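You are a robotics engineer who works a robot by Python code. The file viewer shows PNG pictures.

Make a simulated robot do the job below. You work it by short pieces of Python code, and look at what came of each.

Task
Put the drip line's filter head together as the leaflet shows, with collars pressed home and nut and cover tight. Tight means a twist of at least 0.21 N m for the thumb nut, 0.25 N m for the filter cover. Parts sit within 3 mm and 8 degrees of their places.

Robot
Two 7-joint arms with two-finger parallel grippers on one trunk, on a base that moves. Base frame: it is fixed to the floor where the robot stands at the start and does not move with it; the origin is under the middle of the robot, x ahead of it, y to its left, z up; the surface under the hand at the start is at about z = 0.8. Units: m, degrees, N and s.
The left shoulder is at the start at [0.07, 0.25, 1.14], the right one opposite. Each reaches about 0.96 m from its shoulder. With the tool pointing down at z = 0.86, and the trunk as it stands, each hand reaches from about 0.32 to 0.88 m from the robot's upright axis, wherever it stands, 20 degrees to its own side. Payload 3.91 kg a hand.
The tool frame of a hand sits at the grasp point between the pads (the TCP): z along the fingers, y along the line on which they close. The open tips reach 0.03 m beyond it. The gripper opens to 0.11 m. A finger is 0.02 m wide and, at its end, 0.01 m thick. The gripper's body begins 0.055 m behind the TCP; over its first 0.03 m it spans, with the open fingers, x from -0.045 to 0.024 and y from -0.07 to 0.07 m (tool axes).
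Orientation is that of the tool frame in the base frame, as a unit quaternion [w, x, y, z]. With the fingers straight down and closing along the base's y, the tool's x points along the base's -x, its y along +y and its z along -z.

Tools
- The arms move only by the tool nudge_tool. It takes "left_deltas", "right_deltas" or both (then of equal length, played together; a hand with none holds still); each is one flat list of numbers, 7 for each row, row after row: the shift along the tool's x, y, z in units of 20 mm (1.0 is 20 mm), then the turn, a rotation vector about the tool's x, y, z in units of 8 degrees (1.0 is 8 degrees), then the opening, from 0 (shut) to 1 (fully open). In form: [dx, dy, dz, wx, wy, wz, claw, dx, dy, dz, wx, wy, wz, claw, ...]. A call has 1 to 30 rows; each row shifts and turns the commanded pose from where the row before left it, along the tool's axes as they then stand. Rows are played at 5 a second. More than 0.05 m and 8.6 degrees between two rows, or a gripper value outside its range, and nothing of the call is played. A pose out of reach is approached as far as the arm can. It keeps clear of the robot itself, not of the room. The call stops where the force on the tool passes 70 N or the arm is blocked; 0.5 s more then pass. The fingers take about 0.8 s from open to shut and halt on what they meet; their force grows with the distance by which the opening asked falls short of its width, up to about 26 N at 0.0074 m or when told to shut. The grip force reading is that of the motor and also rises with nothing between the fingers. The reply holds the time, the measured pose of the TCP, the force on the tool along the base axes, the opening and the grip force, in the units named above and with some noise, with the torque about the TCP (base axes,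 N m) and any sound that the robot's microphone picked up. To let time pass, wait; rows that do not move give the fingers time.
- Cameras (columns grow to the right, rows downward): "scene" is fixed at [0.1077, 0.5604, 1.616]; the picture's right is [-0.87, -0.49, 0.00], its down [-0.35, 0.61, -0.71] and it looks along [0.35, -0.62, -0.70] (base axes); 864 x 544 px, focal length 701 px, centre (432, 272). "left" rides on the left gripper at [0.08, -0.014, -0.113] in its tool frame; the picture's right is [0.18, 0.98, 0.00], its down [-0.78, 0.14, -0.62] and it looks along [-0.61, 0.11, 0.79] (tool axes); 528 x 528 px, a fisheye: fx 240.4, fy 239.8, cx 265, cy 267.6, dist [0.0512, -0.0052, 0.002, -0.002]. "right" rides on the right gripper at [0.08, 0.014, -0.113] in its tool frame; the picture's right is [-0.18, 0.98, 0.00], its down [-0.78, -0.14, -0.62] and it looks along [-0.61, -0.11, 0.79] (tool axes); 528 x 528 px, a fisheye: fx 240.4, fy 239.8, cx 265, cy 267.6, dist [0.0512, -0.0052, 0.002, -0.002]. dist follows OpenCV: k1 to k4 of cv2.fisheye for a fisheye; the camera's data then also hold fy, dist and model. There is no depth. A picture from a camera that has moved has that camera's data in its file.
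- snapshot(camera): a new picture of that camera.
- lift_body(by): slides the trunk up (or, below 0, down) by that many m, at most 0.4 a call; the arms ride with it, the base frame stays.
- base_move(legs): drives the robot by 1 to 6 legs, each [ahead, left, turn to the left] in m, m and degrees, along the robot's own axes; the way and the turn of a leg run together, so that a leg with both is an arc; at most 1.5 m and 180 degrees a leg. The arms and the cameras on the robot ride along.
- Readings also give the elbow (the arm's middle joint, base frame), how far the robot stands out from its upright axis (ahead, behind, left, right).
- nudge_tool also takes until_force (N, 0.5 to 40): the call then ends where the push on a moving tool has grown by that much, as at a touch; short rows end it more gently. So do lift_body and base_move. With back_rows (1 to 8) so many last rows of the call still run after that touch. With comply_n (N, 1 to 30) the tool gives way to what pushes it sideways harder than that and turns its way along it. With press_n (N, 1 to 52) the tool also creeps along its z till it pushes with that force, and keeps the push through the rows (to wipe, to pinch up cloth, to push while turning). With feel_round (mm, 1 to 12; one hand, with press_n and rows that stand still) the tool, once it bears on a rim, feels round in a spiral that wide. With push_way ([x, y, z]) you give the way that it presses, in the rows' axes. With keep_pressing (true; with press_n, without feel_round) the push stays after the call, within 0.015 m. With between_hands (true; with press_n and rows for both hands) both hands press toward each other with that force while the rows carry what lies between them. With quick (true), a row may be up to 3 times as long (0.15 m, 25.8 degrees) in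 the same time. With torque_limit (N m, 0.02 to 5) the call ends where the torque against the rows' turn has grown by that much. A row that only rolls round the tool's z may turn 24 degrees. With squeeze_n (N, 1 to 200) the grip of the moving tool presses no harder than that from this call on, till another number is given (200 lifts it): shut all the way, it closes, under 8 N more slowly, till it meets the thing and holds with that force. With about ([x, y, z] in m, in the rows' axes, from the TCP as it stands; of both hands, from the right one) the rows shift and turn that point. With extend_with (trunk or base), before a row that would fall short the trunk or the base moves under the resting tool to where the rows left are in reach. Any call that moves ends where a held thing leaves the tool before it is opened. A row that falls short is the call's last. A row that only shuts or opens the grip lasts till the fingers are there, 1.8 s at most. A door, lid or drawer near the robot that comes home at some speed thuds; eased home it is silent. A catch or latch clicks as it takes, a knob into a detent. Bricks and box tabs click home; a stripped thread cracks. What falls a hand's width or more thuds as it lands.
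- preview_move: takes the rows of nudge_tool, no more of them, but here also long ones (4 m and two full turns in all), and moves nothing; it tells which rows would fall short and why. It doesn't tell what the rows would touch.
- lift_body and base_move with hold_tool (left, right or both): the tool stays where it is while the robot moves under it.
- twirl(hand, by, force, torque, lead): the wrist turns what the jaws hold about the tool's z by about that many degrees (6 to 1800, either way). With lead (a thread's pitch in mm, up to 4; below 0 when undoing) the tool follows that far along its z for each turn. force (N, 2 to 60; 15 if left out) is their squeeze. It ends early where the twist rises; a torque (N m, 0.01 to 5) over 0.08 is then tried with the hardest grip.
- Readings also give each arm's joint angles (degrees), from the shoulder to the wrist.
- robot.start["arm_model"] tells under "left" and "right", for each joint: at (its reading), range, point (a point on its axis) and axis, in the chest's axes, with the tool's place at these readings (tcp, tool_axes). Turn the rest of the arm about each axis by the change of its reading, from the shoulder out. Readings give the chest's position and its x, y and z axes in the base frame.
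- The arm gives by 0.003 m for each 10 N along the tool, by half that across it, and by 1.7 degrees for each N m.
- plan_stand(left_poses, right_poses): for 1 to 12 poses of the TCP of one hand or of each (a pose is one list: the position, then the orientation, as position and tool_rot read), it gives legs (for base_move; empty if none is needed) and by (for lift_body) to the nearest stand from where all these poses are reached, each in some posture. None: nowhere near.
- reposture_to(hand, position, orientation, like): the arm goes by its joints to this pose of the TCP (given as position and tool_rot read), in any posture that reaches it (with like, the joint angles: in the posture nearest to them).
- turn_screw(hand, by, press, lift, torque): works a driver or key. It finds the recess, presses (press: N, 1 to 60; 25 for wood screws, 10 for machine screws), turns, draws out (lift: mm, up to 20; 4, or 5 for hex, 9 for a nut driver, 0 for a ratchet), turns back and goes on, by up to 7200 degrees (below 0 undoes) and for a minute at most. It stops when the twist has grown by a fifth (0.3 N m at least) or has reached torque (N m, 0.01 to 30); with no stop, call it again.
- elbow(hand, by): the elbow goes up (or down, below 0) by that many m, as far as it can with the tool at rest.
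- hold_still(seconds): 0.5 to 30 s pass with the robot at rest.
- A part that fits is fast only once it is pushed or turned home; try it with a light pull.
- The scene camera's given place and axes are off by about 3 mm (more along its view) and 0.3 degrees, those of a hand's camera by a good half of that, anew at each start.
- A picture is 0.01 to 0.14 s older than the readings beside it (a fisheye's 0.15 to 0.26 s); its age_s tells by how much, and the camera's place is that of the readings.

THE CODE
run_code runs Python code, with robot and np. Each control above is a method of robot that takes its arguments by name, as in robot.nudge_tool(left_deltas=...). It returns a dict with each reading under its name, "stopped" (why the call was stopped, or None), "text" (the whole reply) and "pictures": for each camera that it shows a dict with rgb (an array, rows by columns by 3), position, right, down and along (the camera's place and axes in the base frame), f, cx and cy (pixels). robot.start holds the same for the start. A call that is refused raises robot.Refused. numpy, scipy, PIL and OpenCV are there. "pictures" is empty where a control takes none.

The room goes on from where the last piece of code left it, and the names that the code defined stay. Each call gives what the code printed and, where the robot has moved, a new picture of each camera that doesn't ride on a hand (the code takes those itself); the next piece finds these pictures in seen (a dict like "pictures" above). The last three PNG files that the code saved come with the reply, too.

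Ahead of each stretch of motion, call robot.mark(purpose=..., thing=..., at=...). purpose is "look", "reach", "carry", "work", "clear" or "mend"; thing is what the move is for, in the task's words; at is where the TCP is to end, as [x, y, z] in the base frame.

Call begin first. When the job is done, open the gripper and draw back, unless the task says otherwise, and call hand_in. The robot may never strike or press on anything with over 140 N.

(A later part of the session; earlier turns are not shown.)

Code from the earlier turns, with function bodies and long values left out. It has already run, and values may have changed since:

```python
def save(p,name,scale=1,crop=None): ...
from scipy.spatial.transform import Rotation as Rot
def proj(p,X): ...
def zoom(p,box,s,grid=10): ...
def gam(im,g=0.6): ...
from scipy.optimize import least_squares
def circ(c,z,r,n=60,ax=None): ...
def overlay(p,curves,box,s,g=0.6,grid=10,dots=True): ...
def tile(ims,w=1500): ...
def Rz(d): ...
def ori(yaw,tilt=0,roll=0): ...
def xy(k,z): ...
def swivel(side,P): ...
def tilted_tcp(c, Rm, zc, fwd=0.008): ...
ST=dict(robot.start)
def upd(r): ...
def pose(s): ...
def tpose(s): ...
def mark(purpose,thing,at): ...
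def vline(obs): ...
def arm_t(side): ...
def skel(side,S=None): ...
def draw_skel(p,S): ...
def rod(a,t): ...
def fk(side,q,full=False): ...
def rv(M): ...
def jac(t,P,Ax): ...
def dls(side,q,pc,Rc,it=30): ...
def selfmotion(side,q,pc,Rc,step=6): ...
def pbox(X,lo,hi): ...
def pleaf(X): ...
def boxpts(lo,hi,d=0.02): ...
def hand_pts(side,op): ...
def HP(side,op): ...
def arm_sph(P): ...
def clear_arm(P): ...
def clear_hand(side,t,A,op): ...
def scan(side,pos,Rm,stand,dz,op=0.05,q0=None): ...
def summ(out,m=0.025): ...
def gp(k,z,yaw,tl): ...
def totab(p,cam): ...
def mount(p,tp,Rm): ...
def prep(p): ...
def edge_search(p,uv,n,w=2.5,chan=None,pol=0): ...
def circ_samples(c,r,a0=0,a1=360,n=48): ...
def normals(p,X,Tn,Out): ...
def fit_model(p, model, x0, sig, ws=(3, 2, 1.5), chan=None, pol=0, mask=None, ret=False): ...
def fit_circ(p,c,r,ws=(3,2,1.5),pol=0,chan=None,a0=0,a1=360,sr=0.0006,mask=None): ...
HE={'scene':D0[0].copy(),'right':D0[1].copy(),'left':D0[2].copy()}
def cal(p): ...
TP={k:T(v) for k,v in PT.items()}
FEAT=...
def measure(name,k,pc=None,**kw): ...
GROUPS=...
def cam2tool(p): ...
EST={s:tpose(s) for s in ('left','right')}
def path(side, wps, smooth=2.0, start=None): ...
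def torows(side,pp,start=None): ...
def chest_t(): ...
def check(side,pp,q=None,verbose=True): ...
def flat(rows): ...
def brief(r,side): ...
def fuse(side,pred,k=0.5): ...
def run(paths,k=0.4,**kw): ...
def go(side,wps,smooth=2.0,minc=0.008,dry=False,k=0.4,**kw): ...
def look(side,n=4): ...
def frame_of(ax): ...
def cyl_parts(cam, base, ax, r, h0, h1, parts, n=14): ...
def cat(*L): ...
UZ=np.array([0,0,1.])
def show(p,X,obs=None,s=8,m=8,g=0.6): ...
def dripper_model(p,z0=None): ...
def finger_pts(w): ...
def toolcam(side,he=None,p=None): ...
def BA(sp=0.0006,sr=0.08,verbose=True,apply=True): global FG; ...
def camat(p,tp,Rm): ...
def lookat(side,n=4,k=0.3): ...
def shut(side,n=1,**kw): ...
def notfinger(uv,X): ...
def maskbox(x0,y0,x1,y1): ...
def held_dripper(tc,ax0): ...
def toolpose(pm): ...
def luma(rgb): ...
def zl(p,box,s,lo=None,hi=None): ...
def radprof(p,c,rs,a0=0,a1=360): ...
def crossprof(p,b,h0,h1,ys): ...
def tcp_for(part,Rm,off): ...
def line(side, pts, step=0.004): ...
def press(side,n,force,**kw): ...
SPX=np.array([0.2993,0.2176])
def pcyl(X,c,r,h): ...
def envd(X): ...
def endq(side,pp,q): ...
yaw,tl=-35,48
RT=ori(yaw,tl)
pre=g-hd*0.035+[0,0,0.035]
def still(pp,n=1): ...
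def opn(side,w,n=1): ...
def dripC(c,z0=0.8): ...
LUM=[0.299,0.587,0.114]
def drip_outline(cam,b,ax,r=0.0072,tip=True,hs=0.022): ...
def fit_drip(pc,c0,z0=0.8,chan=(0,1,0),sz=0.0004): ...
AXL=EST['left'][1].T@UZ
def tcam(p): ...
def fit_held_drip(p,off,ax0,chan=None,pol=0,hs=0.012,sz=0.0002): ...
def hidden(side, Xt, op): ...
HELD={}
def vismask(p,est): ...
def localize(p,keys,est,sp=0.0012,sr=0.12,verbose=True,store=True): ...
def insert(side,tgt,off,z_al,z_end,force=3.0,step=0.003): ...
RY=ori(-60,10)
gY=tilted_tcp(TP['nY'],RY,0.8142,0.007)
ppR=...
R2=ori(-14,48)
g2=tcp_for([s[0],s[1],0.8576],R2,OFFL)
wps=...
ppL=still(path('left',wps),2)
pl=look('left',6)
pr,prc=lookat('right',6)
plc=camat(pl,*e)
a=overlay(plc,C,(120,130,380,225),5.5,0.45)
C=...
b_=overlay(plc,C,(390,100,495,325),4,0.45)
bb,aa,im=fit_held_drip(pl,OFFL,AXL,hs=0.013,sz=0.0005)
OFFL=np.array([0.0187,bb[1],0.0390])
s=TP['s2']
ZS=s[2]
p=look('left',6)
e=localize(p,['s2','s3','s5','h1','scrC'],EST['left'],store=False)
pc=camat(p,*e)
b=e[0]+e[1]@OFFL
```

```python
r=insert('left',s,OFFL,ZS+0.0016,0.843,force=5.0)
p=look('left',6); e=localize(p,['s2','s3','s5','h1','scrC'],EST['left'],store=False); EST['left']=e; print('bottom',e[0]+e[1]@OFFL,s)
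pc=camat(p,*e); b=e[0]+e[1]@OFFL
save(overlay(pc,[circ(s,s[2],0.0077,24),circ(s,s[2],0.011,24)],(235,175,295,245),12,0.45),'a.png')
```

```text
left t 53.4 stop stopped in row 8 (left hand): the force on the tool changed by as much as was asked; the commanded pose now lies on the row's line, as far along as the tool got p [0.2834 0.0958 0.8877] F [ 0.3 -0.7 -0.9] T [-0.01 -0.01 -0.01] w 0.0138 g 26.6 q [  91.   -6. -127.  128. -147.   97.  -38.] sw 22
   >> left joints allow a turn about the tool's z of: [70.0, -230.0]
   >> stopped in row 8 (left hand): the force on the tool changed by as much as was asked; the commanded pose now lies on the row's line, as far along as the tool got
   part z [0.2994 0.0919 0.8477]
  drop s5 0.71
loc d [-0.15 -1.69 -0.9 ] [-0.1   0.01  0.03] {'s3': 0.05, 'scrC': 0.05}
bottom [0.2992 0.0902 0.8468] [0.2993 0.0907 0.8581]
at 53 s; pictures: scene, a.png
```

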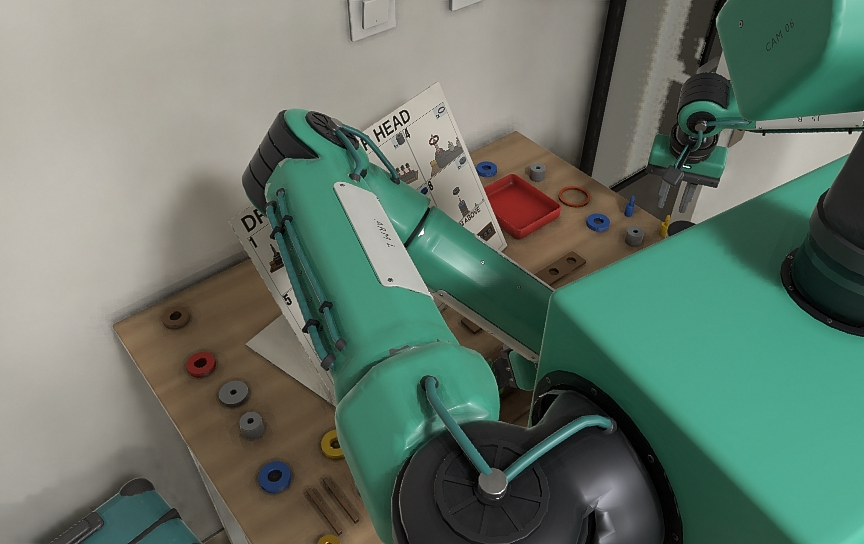

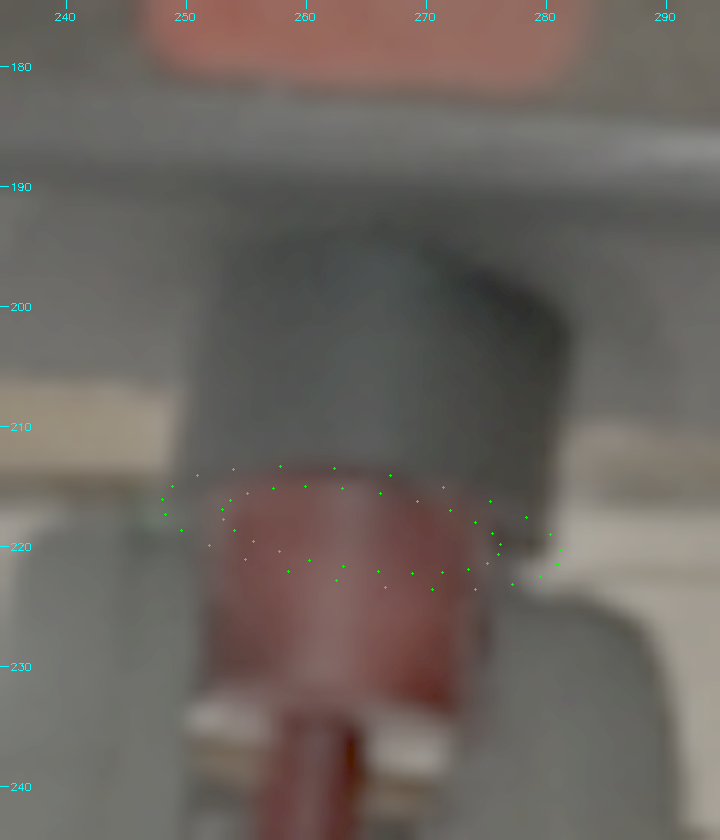

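```python
HELD['left']=None
EST['right']=tuple(EST['right']); pr,prc=lookat('right',6)
e=localize(pr,['cR1','bR1','cR2'],EST['right'],store=True); prc=camat(pr,*e); EST['right']=e
f,im1=fit_drip(prc,TP['nY'],chan=(0,0,1),sz=0.0002); print(f['x'],f['rms']); TP['nY'][:2]=f['x'][:2]
f,im2=fit_drip(prc,TP['nB'],chan=(1,0,0),sz=0.0002); print(f['x'],f['rms']); TP['nB'][:2]=f['x'][:2]
save(tile([im1,im2]),'a.png'); pY=pr
mark('clear','red dripper',EST['left'][0]+[0,0,0.04])
r=opn('left',0.026)
RC=ori(-45)
wps=[(EST['left'][0]+[-0.003,0,0.04],None,None,0.018),([0.33,0.15,1.01],ori(-25,25),0.035),([0.35,0.30,0.99],ori(-40,5),0.042),(xy('cL1',0.92),RC,None,0.03),(xy('cL1',0.875),RC,None,0.02)]
ppL=still(path('left',wps),2); check('left',ppL)
gY=tilted_tcp(TP['nY'],RY,0.8142,0.007)
ppR=still(path('right',[(gY+[0,0,0.02],RY,0.025,0.012),(gY,RY,0.025,0.008)],1.5),2); check('right',ppR)
print(robot.preview_move(left_deltas=flat(torows('left',ppL)[:30]))['text'])
```

```text
loc d [ 0.68  0.04 -0.97] [-0.01  0.02 -0.2 ] {'cR1': 0.05, 'bR1': 0.13, 'cR2': 0.04}
[ 0.365  -0.3328  0.8     0.0073] 0.3717122525798391
[ 0.4376 -0.3273  0.8     0.007 ] 0.20811589874945072
left t 54.0 stop None p [0.2842 0.0963 0.8876] F [-0.3 -0.3 -0.1] T [-0.02 -0.03  0.02] w 0.0257 g 0.2 q [  91.   -6. -127.  128. -146.   98.  -38.] sw 22
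   >> left joints allow a turn about the tool's z of: [70.0, -230.0]
left 20 rows; ikerr 0.0001 {'hand-mani': (0.018, 0), 'hand-spindle': (0.03, 9), 'hand-fbase': (0.054, 0)} q [ 103.   47. -135.  138. -112.   60. -123.] sw 26
right 8 rows; ikerr 0.0001 {'arm-door': (0.05, 7), 'hand-door': (0.034, 0), 'hand-cover': (0.037, 7)} q [  73.   72.  -97.  107. -113.   71.  -86.] sw 10
every row is in reach
at 54 s; pictures: scene, a.png
```

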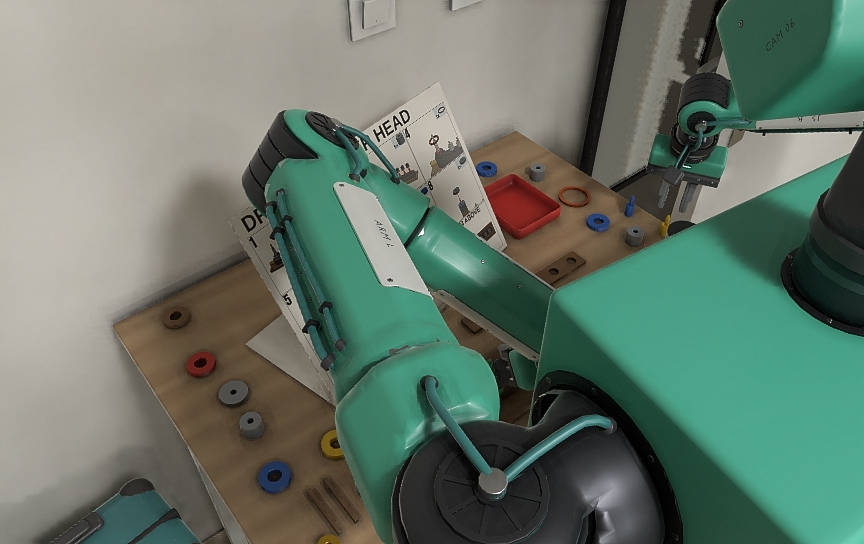

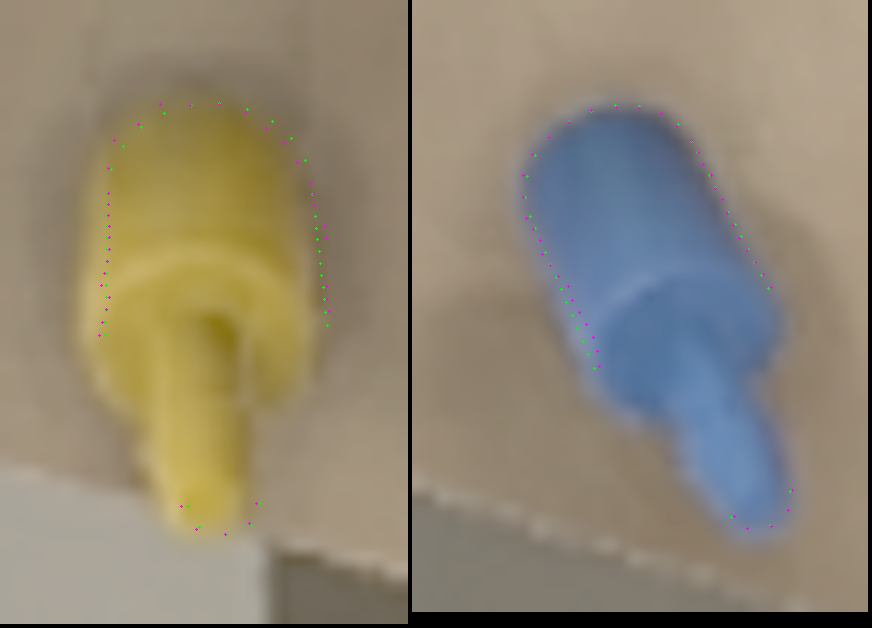

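```python
TP['nY'][:2]=[0.3643,-0.3332]
gY=tilted_tcp(TP['nY'],RY,0.8142,0.007)
ppR=still(path('right',[(gY+[0,0,0.02],RY,0.025,0.012),(gY,RY,0.025,0.008)],1.5),2)
mark('reach','yellow dripper',gY)
r=run({'left':ppL,'right':ppR})
r=shut('right')
p=look('right',6); e=localize(p,['cR1','bR1','cR2'],EST['right'],store=False); EST['right']=e
off0=e[1].T@(np.array([*TP['nY'][:2],0.8])-e[0]); AXR=e[1].T@UZ; print(off0)
save(gam(zoom(p,(225,180,305,270),7),.6),'b.png')
assert 0.012<ST['right_gripper_width']<0.015
s=TP['s3']; RP=ori(-45,10); mark('carry','yellow dripper',tcp_for([s[0],s[1],0.846],RP,off0))
hov=tcp_for([s[0],s[1],ZS+0.022],RP,off0)+Rz(-45)[:,0]*0.004
pp=still(path('right',[(EST['right'][0]+[0,0.003,0.06],None,None,0.025),([0.36,-0.24,0.95],None,None),([0.33,-0.03,0.965],RP,None),(hov+[0,0,0.018],RP,None,0.025),(hov,RP,None,0.015)]),2); assert check('right',pp)>0.01
r=run({'right':pp})
HELD['right']=(off0,AXR,0.007,0.04)
p=look('right',6); save(p,'r.png',2); LM_=['s3','s5','scrA','scrB','scrC','h1','h6','yR','yL','bL','cL1','cL2','cR1','bR1']
e=localize(p,LM_,EST['right']); EST['right']=e
OFFR,_,im=fit_held_drip(p,off0,AXR,chan=LUM)
b2,_,im2=fit_held_drip(p,off0,AXR,chan=(0.5,0.5,-1),pol=-1)
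pc=camat(p,*e); save(tile([im,im2,overlay(pc,[circ(s,s[2],0.0077,24),circ(s,s[2],0.011,24)],(240,175,290,235),10,0.5)]),'a.png')
```

```text
left t 58.3 stop None p [0.2935 0.351  0.8749] F [ 0.7  0.7 -0.1] T [ 0.03  0.01 -0.01] w 0.0423 g 0.0 q [  95.   51. -126.  138. -113.   66. -126.] sw 18
   >> left joints allow a turn about the tool's z of: [50.0, -310.0]
   >> right joints allow a turn about the tool's z of: [260.0, -80.0]
   err mm [-0.3  1.7 -0.1] deg [0.05 0.22 0.09]
right t 58.3 stop None p [ 0.3632 -0.3316  0.8473] F [-0.1  0.1  0.7] T [ 0.02 -0.    0.  ] w 0.0249 g 0.0 q [  73.   72.  -96.  108. -113.   70.  -86.] sw 10
   >> left joints allow a turn about the tool's z of: [50.0, -310.0]
   >> right joints allow a turn about the tool's z of: [260.0, -80.0]
   err mm [ 0.1 -0.5  1.8] deg [0.12 0.12 0.2 ]
right t 58.9 stop None p [ 0.3632 -0.3316  0.8472] F [0.3 0.  0. ] T [-0.03 -0.02  0.01] w 0.0138 g 25.4 q [  73.   72.  -96.  108. -113.   70.  -87.] sw 10
   >> right joints allow a turn about the tool's z of: [260.0, -80.0]
loc d [0.16 0.81 0.01] [-0.01 -0.02  0.04] {'cR1': 0.04, 'bR1': 0.51, 'cR2': 0.05}
[ 0.0053 -0.0004  0.0462]
right 20 rows; ikerr 0.0001 {'arm-door': (0.052, 0), 'hand-door': (0.036, 0), 'hand-mani': (0.049, 17), 'hand-cover': (0.038, 0)} q [  77.   32.  -95.  130. -113.   95.  -44.] sw -3
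right t 63.8 stop None p [0.2999 0.0363 0.9266] F [-0.8  0.3 -0.8] T [ 0.01 -0.01  0.04] w 0.0138 g 25.6 q [  77.   32.  -95.  131. -113.   96.  -44.] sw -3
   >> right joints allow a turn about the tool's z of: [220.0, -130.0]
   err mm [-0.5 -2.   0. ] deg [-0.12  0.14 -0.17]
loc d [-0.15 -0.22 -0.4 ] [-0.   -0.02 -0.02] {'s3': 0.01, 's5': 0.0, 'scrC': 0.04, 'h1': 0.09, 'yR': 0.11}
held [ 0.0056 -0.0002  0.0462] r 0.007584858783364726 axis [-0.1893 -0.0017 -0.9819] rms 0.18
held [ 0.0064 -0.0009  0.0461] r 0.0073582534586134575 axis [-0.1951 -0.0004 -0.9808] rms 0.16
at 64 s; pictures: scene, b.png, r.png, a.png
```

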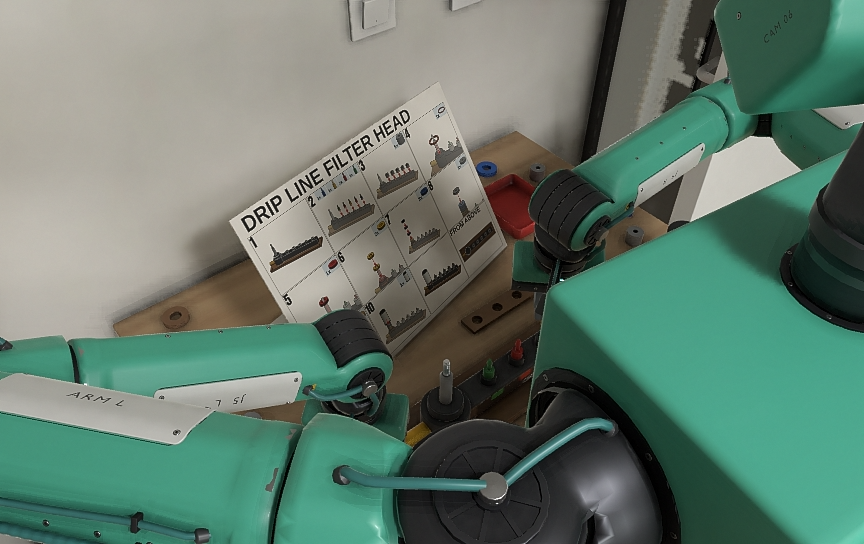

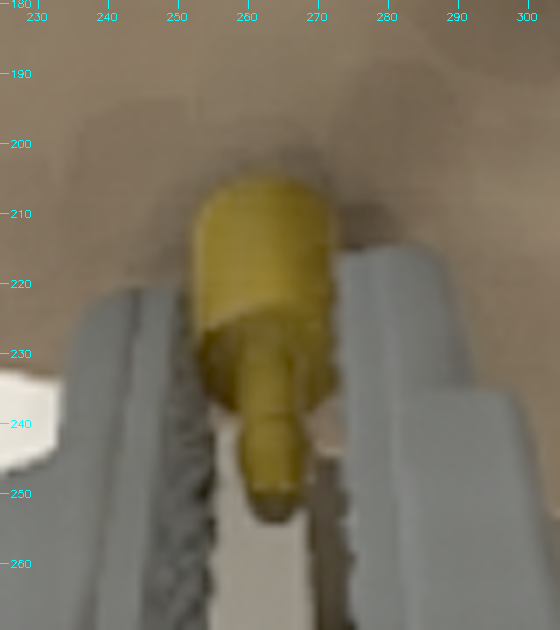

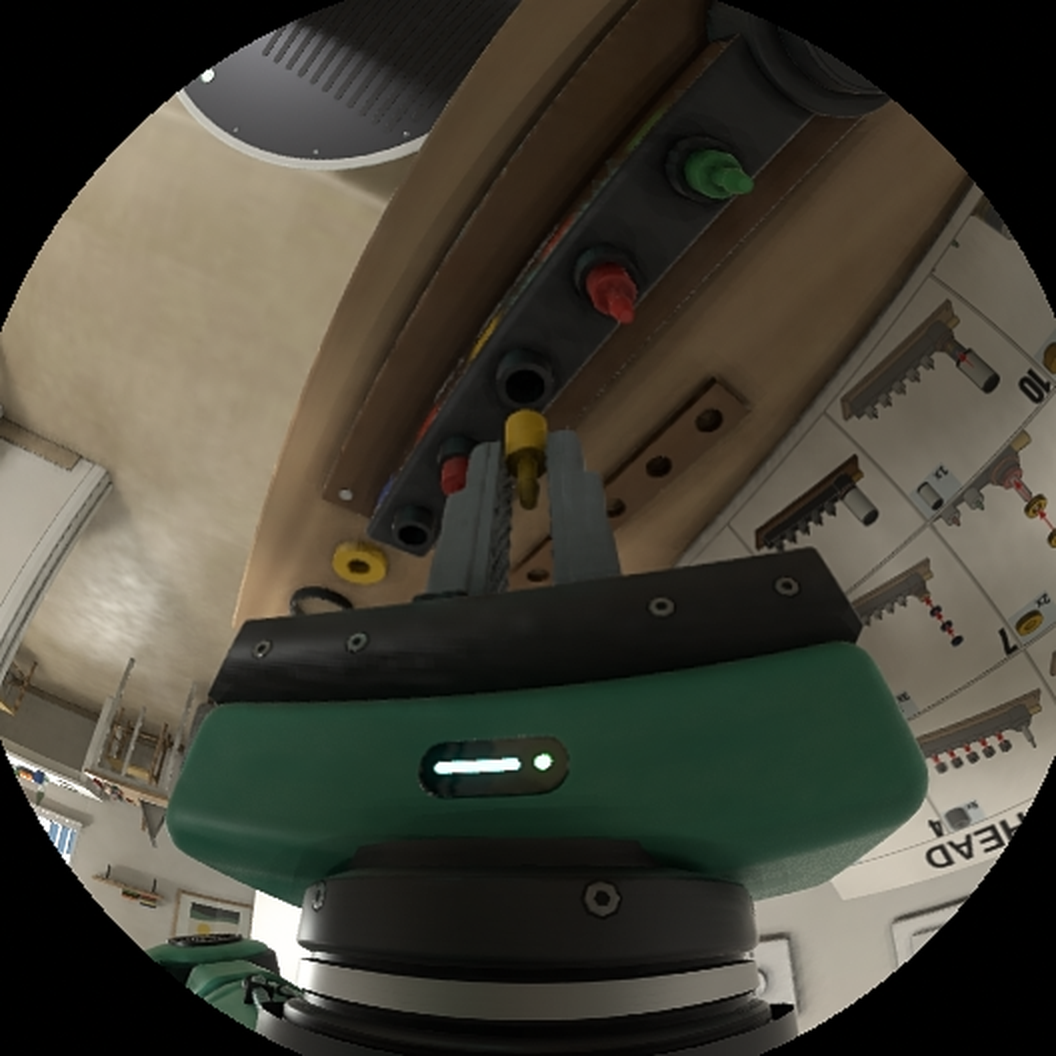

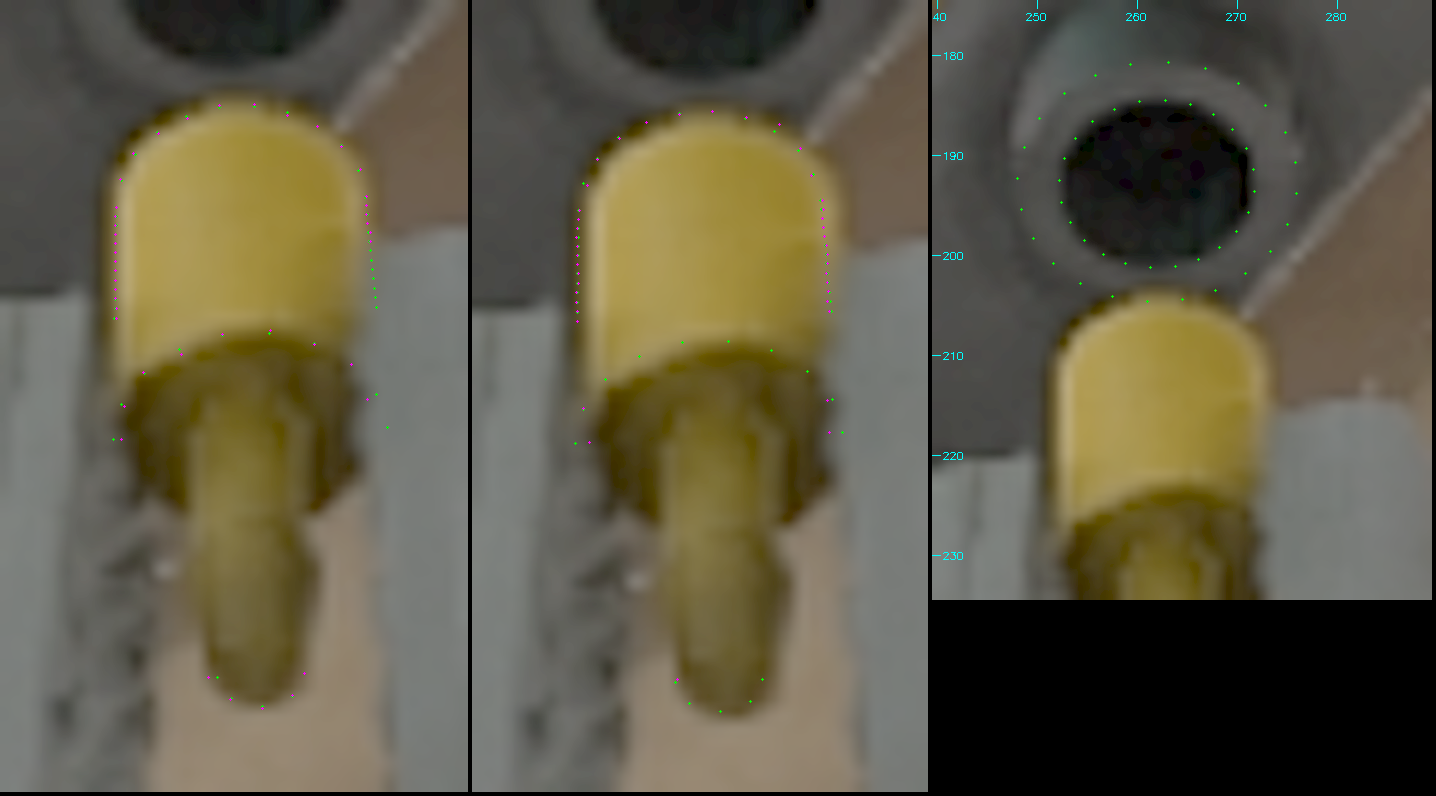

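```python
for i in range(2,6):
    TP['h%d'%i]=TP['h1']+(TP['h6']-TP['h1'])*(i-1)/5; FEAT['h%d'%i]=FEAT['h1']
GROUPS[4]=['h%d'%i for i in range(1,7)]
def landmarks(p,est,keys,LP=None):
    pc=camat(p,*est); mk=vismask(p,est); out={}
    for k in keys:
        c=(LP or TP)[k]; r_,pol=FEAT[k]; X=circ_samples(c,r_+0.0015)[0]
        if mk(proj(pc,X),X).mean()<(0.6 if k[0]=='s' and len(k)==2 else 0.95): continue
        f=fit_circ(pc,c,r_,ws=(3,2,1.5),pol=pol if pol else 1,mask=mk)
        if f is None or f['rms']>0.4 or f['n']<15 or abs(f['x'][2]-r_)>0.0009: continue
        out[k]=np.array([*f['x'][:2],c[2]])
    return out
def track(p,est,LP,sp=0.0012,sr=0.06):
    pc=camat(p,*est); M=landmarks(p,est,list(LP),LP); ks=list(M)
    def pose_(x): return est[0]+x[:3],Rot.from_rotvec(x[3:]).as_matrix()@est[1]
    while True:
        X=np.array([LP[k] for k in ks]); UV=proj(pc,np.array([M[k] for k in ks]))
        fn=lambda x:np.r_[((proj(camat(p,*pose_(x)),X)-UV)/0.15).ravel(),x[:3]/sp,x[3:]/np.radians(sr)]
        o=least_squares(fn,np.zeros(6),loss='soft_l1',x_scale=1e-3); e=np.linalg.norm(o.fun[:-6].reshape(-1,2),axis=1)*0.15
        if e.max()<0.5 or len(ks)<=2: break
        ks.pop(int(e.argmax()))
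    print('track d',(o.x[:3]*1000).round(2),np.degrees(o.x[3:]).round(2),{k:round(float(v),2) for k,v in zip(ks,e)})
    return pose_(o.x)
LM_=['s3','s5','scrA','scrB','scrC','h1','h2','h3','h4','h5','h6','yR','yL','bL','cL2','cR1','bR1']
LP=landmarks(p,e,LM_); print({k:((v-TP[k])[:2]*1000).round(2) for k,v in LP.items()})
OFFR=np.array([0.0057,-0.0004,0.0462]); HELD['right']=(OFFR,AXR,0.007,0.04); s=LP['s3']
def above(side,tgt,Rm,off,z1,z2):
    return run({side:still(path(side,[(tcp_for([tgt[0],tgt[1],z1],Rm,off),Rm,None,0.015),(tcp_for([tgt[0],tgt[1],z2],Rm,off),Rm,None,0.01)],1.0),2)},k=0.1)
r=above('right',s,RP,OFFR,ZS+0.014,ZS+0.0035)
p=look('right',6); e=track(p,EST['right'],LP); EST['right']=e; b=e[0]+e[1]@OFFR; print('bottom',b,s)
pc=camat(p,*e); ia=overlay(pc,[circ(s,s[2],0.0077,24),circ(s,s[2],0.011,24)],(235,180,295,250),9,0.5)
assert np.linalg.norm((b-s)[:2])<0.003
r=insert('right',s,OFFR,ZS+0.0015,0.843,force=6.0)
p=look('right',4); e=track(p,EST['right'],LP,sr=0.15); EST['right']=e; print('bottom',e[0]+e[1]@OFFR,s)
pc=camat(p,*e); save(tile([ia,overlay(pc,[circ(s,s[2],0.0077,24),circ(s,s[2],0.011,24)],(235,180,295,250),9,0.5)]),'a.png')
```

```text
{'s3': array([ 0.01, -0.  ]), 's5': array([-0.01, -0.  ]), 'scrC': array([ 0.  , -0.08]), 'h1': array([-0.06,  0.1 ]), 'h2': array([-0.12,  0.07]), 'yR': array([-0.09,  0.27])}
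right t 64.9 stop None p [0.2968 0.042  0.909 ] F [0.1 0.3 1.1] T [0.   0.02 0.02] w 0.0138 g 26.1 q [  75.   31.  -97.  130. -116.   95.  -43.] sw -4
   >> right joints allow a turn about the tool's z of: [230.0, -140.0]
   err mm [-1.1  1.2  0.9] deg [-0.12  0.14 -0.17]
track d [-0.83 -0.46  0.12] [ 0.   -0.   -0.01] {'scrC': 0.02, 'h1': 0.01, 'h2': 0.03}
bottom [0.2984 0.0384 0.8618] [0.2993 0.0388 0.8581]
right t 66.3 stop stopped in row 4 (right hand): the force on the tool changed by as much as was asked; the commanded pose now lies on the row's line, as far along as the tool got p [0.2977 0.0434 0.904 ] F [-1.4  0.9 -0.1] T [-0.01 -0.01  0.01] w 0.0138 g 25.7 q [  75.   31.  -97.  130. -116.   94.  -43.] sw -4
   >> right joints allow a turn about the tool's z of: [230.0, -140.0]
   >> stopped in row 4 (right hand): the force on the tool changed by as much as was asked; the commanded pose now lies on the row's line, as far along as the tool got
   part z [0.299  0.0413 0.8575]
track d [ 0.67 -1.55  0.07] [-0.03 -0.01  0.02] {'scrC': 0.04, 'h1': 0.06, 'h2': 0.12}
bottom [0.2997 0.0397 0.8576] [0.2993 0.0388 0.8581]
at 66 s; pictures: scene, a.png
```

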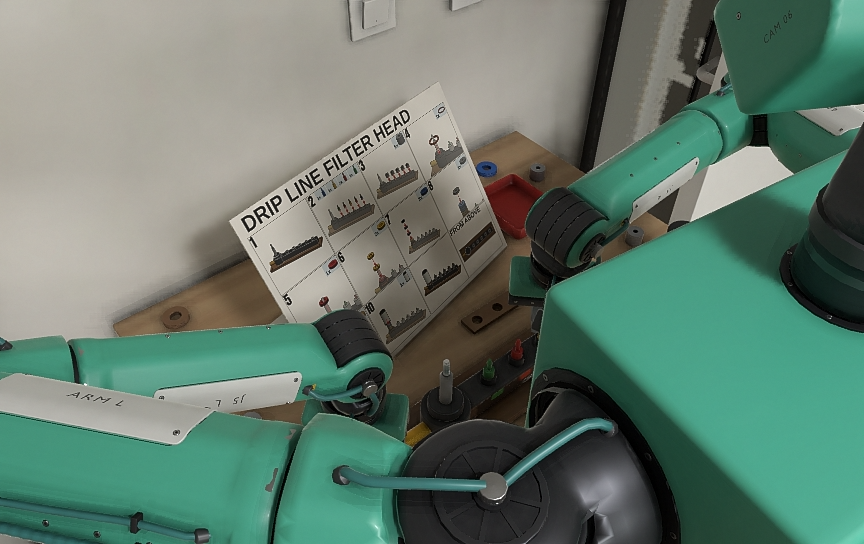

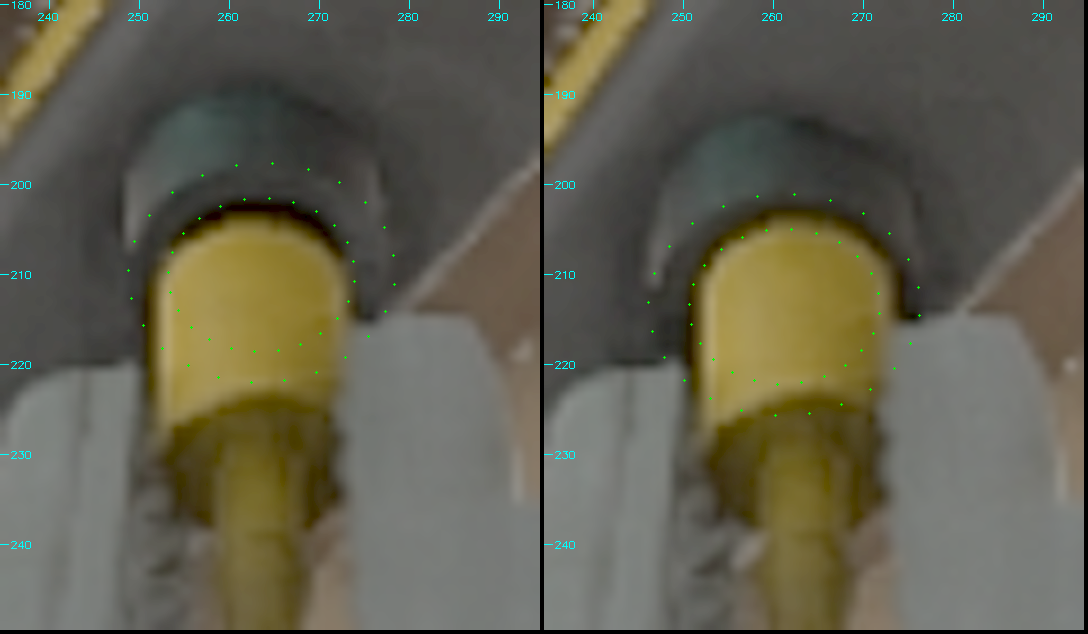

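```python
def reinsert(side,tgt,off,z_end,force=6.0,lift=0.0003):
    p0,Rm=EST[side]; b=p0+Rm@off
    pp=line(side,[tcp_for([tgt[0],tgt[1],b[2]+lift],Rm,off),tcp_for([tgt[0],tgt[1],b[2]-0.0007],Rm,off),tcp_for([tgt[0],tgt[1],z_end],Rm,off)],0.003)
    r=run({side:pp},until_force=force); print('   part z',(EST[side][0]+EST[side][1]@off).round(4)); return r
r=reinsert('right',s,OFFR,0.843)
p=look('right',4); e=track(p,EST['right'],LP,sr=0.15); EST['right']=e; print('bottom',e[0]+e[1]@OFFR,s)
pc=camat(p,*e); save(overlay(pc,[circ(s,s[2],0.0077,24),circ(s,s[2],0.011,24)],(235,180,295,250),9,0.5),'a.png')
```

```text
right t 68.4 stop stopped in row 7 (right hand): the force on the tool changed by as much as was asked; the commanded pose now lies on the row's line, as far along as the tool got p [0.2969 0.041  0.8912] F [ 0.4 -0.5 -1.2] T [-0.02 -0.06 -0.04] w 0.0138 g 25.9 q [  74.   31.  -98.  129. -118.   94.  -43.] sw -4
   >> right joints allow a turn about the tool's z of: [230.0, -140.0]
   >> stopped in row 7 (right hand): the force on the tool changed by as much as was asked; the commanded pose now lies on the row's line, as far along as the tool got
   part z [0.2983 0.0389 0.8447]
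track d [ 1.   -0.27  1.  ] [-0.05 -0.01  0.07] {'scrC': 0.03, 'h1': 0.05, 'h2': 0.05}
bottom [0.2993 0.0386 0.8457] [0.2993 0.0388 0.8581]
at 68 s; pictures: scene, a.png
```

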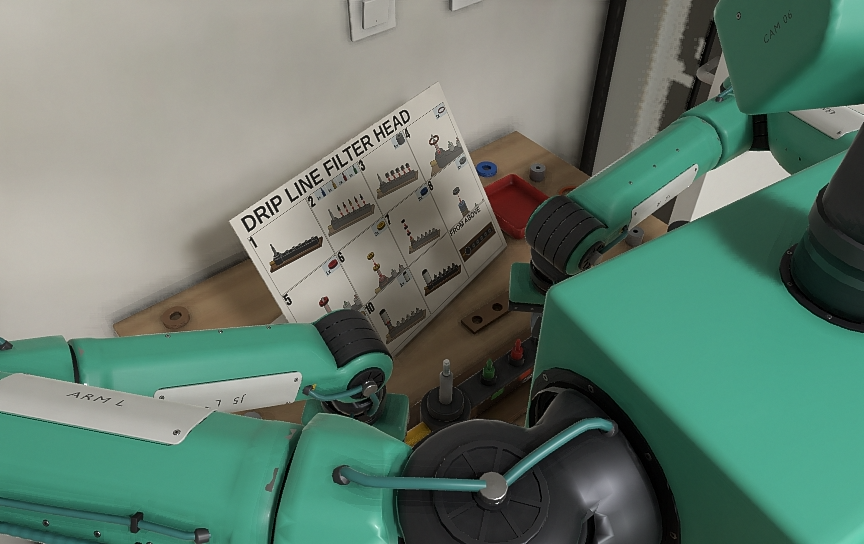

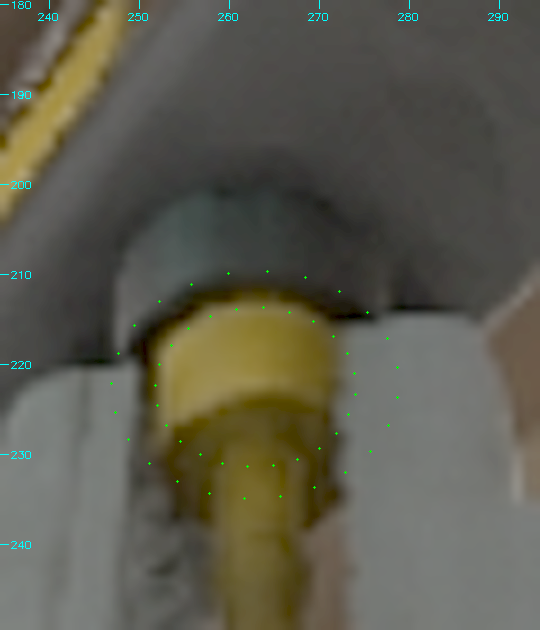

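```python
HELD['right']=None
mark('clear','yellow dripper',EST['right'][0]+[0,0,0.045])
r=opn('right',0.025)
RB=ori(-62,15); gB=tilted_tcp(TP['nB'],RB,0.8138,0.006)
mark('reach','blue dripper',gB)
pp=still(path('right',[(EST['right'][0]+[0,0,0.045],None,None,0.02),([0.37,-0.08,0.955],ori(-52,12),None),([0.425,-0.28,0.93],RB,None),(gB+[0,0,0.06],RB,None,0.025),(gB+[0,0,0.04],RB,None,0.015)]),2); assert check('right',pp)>0.015
r=run({'right':pp})
p=look('right',6); e=localize(p,['cR1','bR1','cR2','bR2','h6','h5'],EST['right']); EST['right']=e; pc=camat(p,*e)
f,im=fit_drip(pc,TP['nB'],chan=(1,0,0),sz=0.0002); print(f['x'],f['rms']); save(im,'a.png'); save(p,'r.png',2); pBl=p; eBl=e
```

```text
right t 69.1 stop None p [0.2964 0.0416 0.891 ] F [-0.1 -0.  -1.1] T [-0.01 -0.    0.02] w 0.0245 g 0.0 q [  74.   31.  -98.  129. -118.   94.  -44.] sw -4
   >> right joints allow a turn about the tool's z of: [230.0, -140.0]
right 20 rows; ikerr 0.0001 {'arm-door': (0.042, 19), 'hand-door': (0.026, 15), 'hand-mani': (0.02, 0), 'hand-cover': (0.075, 11)} q [  77.   64.  -95.  100. -114.   76.  -84.] sw 6
right t 73.7 stop None p [ 0.4343 -0.3222  0.8846] F [ 0.5 -0.4  0.2] T [ 0.03  0.   -0.02] w 0.0245 g 0.0 q [  78.   64.  -96.  101. -114.   76.  -84.] sw 7
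   >> right joints allow a turn about the tool's z of: [260.0, -90.0]
   err mm [-1.4  1.5 -0.8] deg [ 0.39 -0.01  0.55]
loc d [ 0.79 -0.81 -0.81] [ 0.01 -0.02  0.05] {'cR1': 0.03, 'bR1': 0.44, 'cR2': 0.08, 'bR2': 0.35}
[ 0.4367 -0.3273  0.8     0.0069] 0.22207349600428916
at 74 s; pictures: scene, a.png, r.png
```

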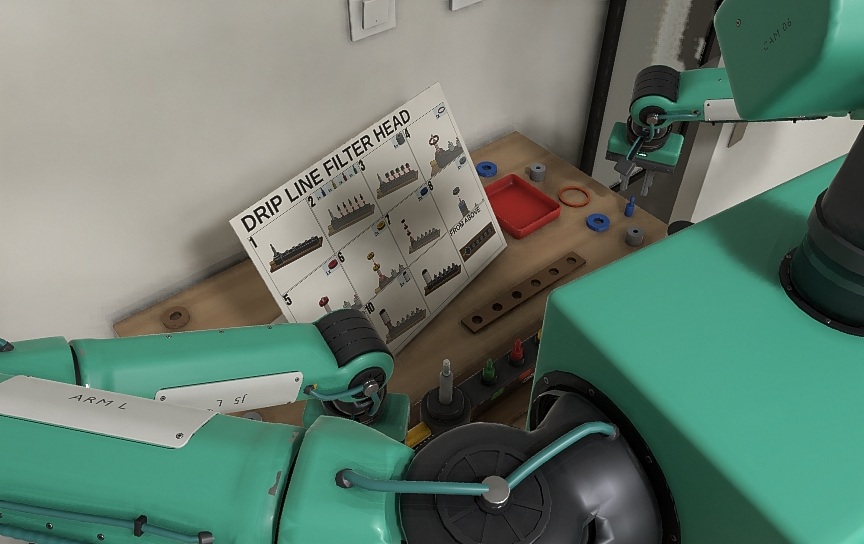

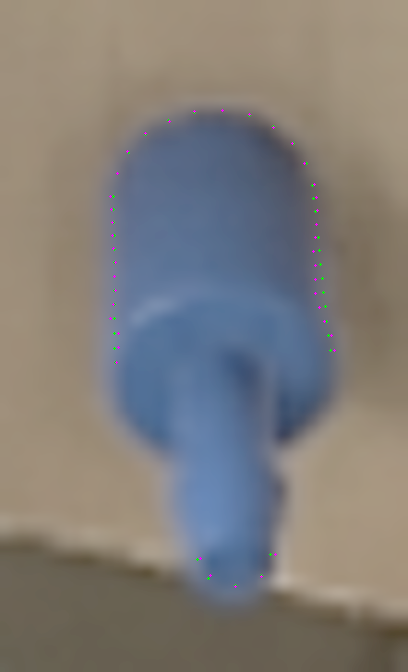

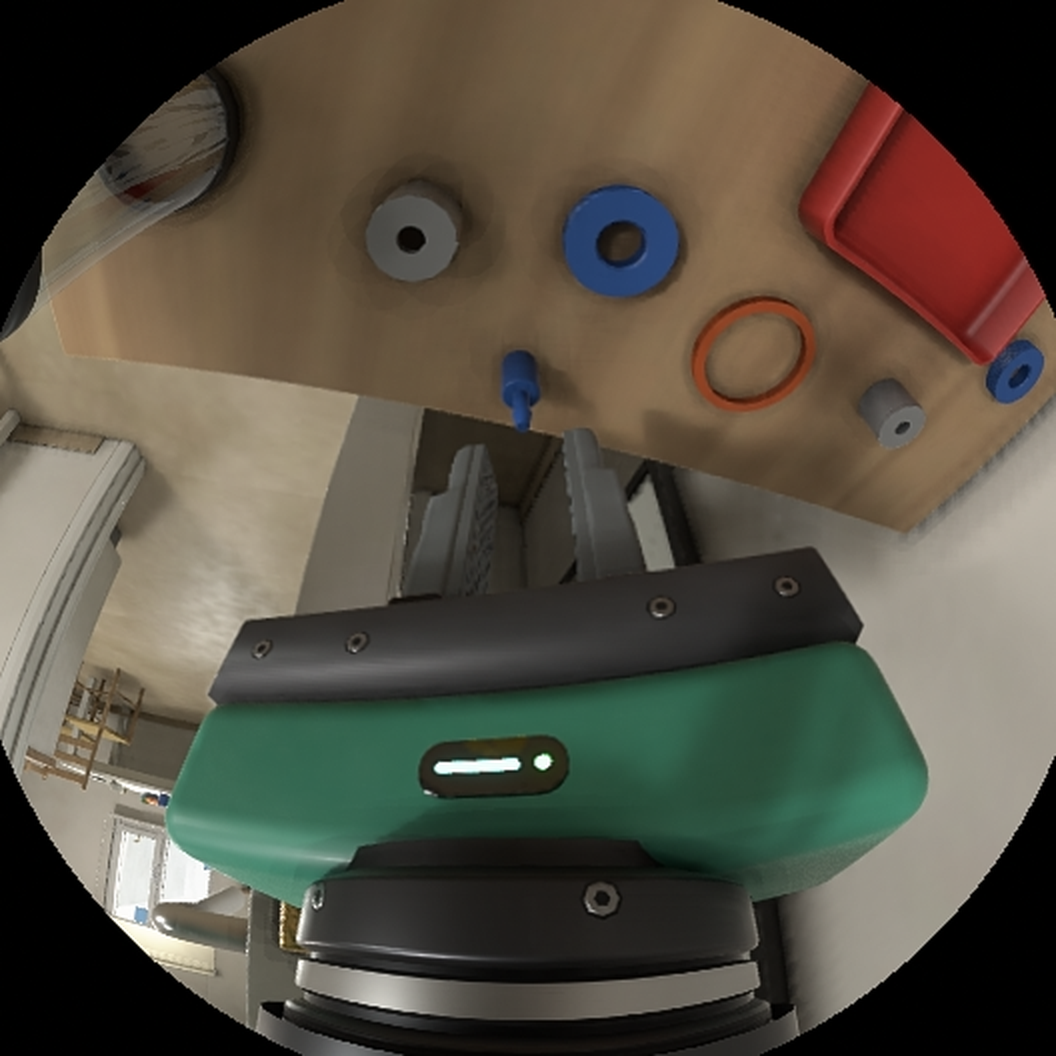

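```python
TP['nB'][:2]=f['x'][:2]
gB=tilted_tcp(TP['nB'],RB,0.8135,0.006)
r=run({'right':path('right',[(gB+[0,0,0.018],RB,0.025,0.012),(gB,RB,0.025,0.008)],1.5)})
r=shut('right')
p=look('right',6); e=localize(p,['cR1','bR1','cR2','bR2'],EST['right'],store=False); EST['right']=e
off0=e[1].T@(np.array([*TP['nB'][:2],0.8])-e[0]); AXR=e[1].T@UZ; print(off0)
assert 0.012<ST['right_gripper_width']<0.015
s=TP['s5']; RP=ori(-35,15); mark('carry','blue dripper',tcp_for([s[0],s[1],0.846],RP,off0))
hov=tcp_for([s[0],s[1],ZS+0.02],RP,off0)
pp=still(path('right',[(EST['right'][0]+[0,0.003,0.05],None,None,0.025),([0.40,-0.25,0.93],None,None),(hov+[0.01,-0.025,0.025],RP,None),(hov+[0,0,0.016],RP,None,0.02),(hov,RP,None,0.012)]),2); assert check('right',pp)>0.01
r=run({'right':pp})
HELD['right']=(off0,AXR,0.007,0.04)
p=look('right',6); save(p,'r.png',2); LM_=['s5','scrA','scrB','scrC','h1','h2','h3','h4','h5','h6','yR','yL','bL','cL2','cR1','bR1']
e=localize(p,LM_,EST['right']); EST['right']=e; LP=landmarks(p,e,LM_)
OFFR,_,im=fit_held_drip(p,off0,AXR,chan=LUM)
b2,_,im2=fit_held_drip(p,off0,AXR,chan=(-1,0,1),pol=-1)
pc=camat(p,*e); save(tile([im,im2,overlay(pc,[circ(s,s[2],0.0077,24),circ(s,s[2],0.011,24)],(240,170,290,230),10,0.5)]),'a.png')
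```

```text
right t 75.3 stop None p [ 0.434  -0.322   0.8445] F [ 0.3 -0.3 -0.2] T [ 0.    0.   -0.01] w 0.0245 g 0.1 q [  75.   63.  -97.   99. -116.   72.  -82.] sw 8
   >> right joints allow a turn about the tool's z of: [260.0, -90.0]
   err mm [-0.8  1.7 -0.6] deg [ 0.12 -0.22 -0.01]
right t 75.9 stop None p [ 0.4342 -0.3219  0.8444] F [-0.5 -0.4  0.1] T [-0.01 -0.03  0.03] w 0.0136 g 25.8 q [  75.   63.  -97.   99. -116.   72.  -82.] sw 8
   >> right joints allow a turn about the tool's z of: [260.0, -90.0]
  drop bR1 0.76
loc d [ 0.65  1.14 -0.34] [ 0.   -0.06 -0.15] {'cR1': 0.03, 'cR2': 0.03}
[ 0.0059 -0.0013  0.0444]
right 17 rows; ikerr 0.0001 {'arm-door': (0.043, 0), 'hand-door': (0.032, 0), 'hand-mani': (0.045, 16), 'hand-cover': (0.062, 0)} q [  78.   49.  -98.  137. -121.   91.  -63.] sw 0
right t 79.4 stop None p [ 0.2951 -0.0598  0.9239] F [ 0.8  0.8 -0.6] T [ 0.01 -0.04  0.02] w 0.0136 g 26.0 q [  80.   49.  -98.  138. -119.   92.  -63.] sw 0
   >> right joints allow a turn about the tool's z of: [250.0, -130.0]
   err mm [-0.2  0.9  1.4] deg [0.18 0.11 0.  ]
loc d [ 0.13 -0.1   1.62] [0.02 0.03 0.05] {'s5': 0.11, 'scrC': 0.16, 'h1': 0.1, 'h2': 0.1, 'h3': 0.14, 'h4': 0.17, 'yR': 0.41}
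held [ 0.0057 -0.0006  0.0444] r 0.0071934965308780895 axis [-0.2778 -0.0052 -0.9606] rms 0.32
held [ 0.0065 -0.0005  0.0442] r 0.006945974289725836 axis [-0.3101 -0.0001 -0.9507] rms 0.29
at 79 s; pictures: scene, r.png, a.png
```

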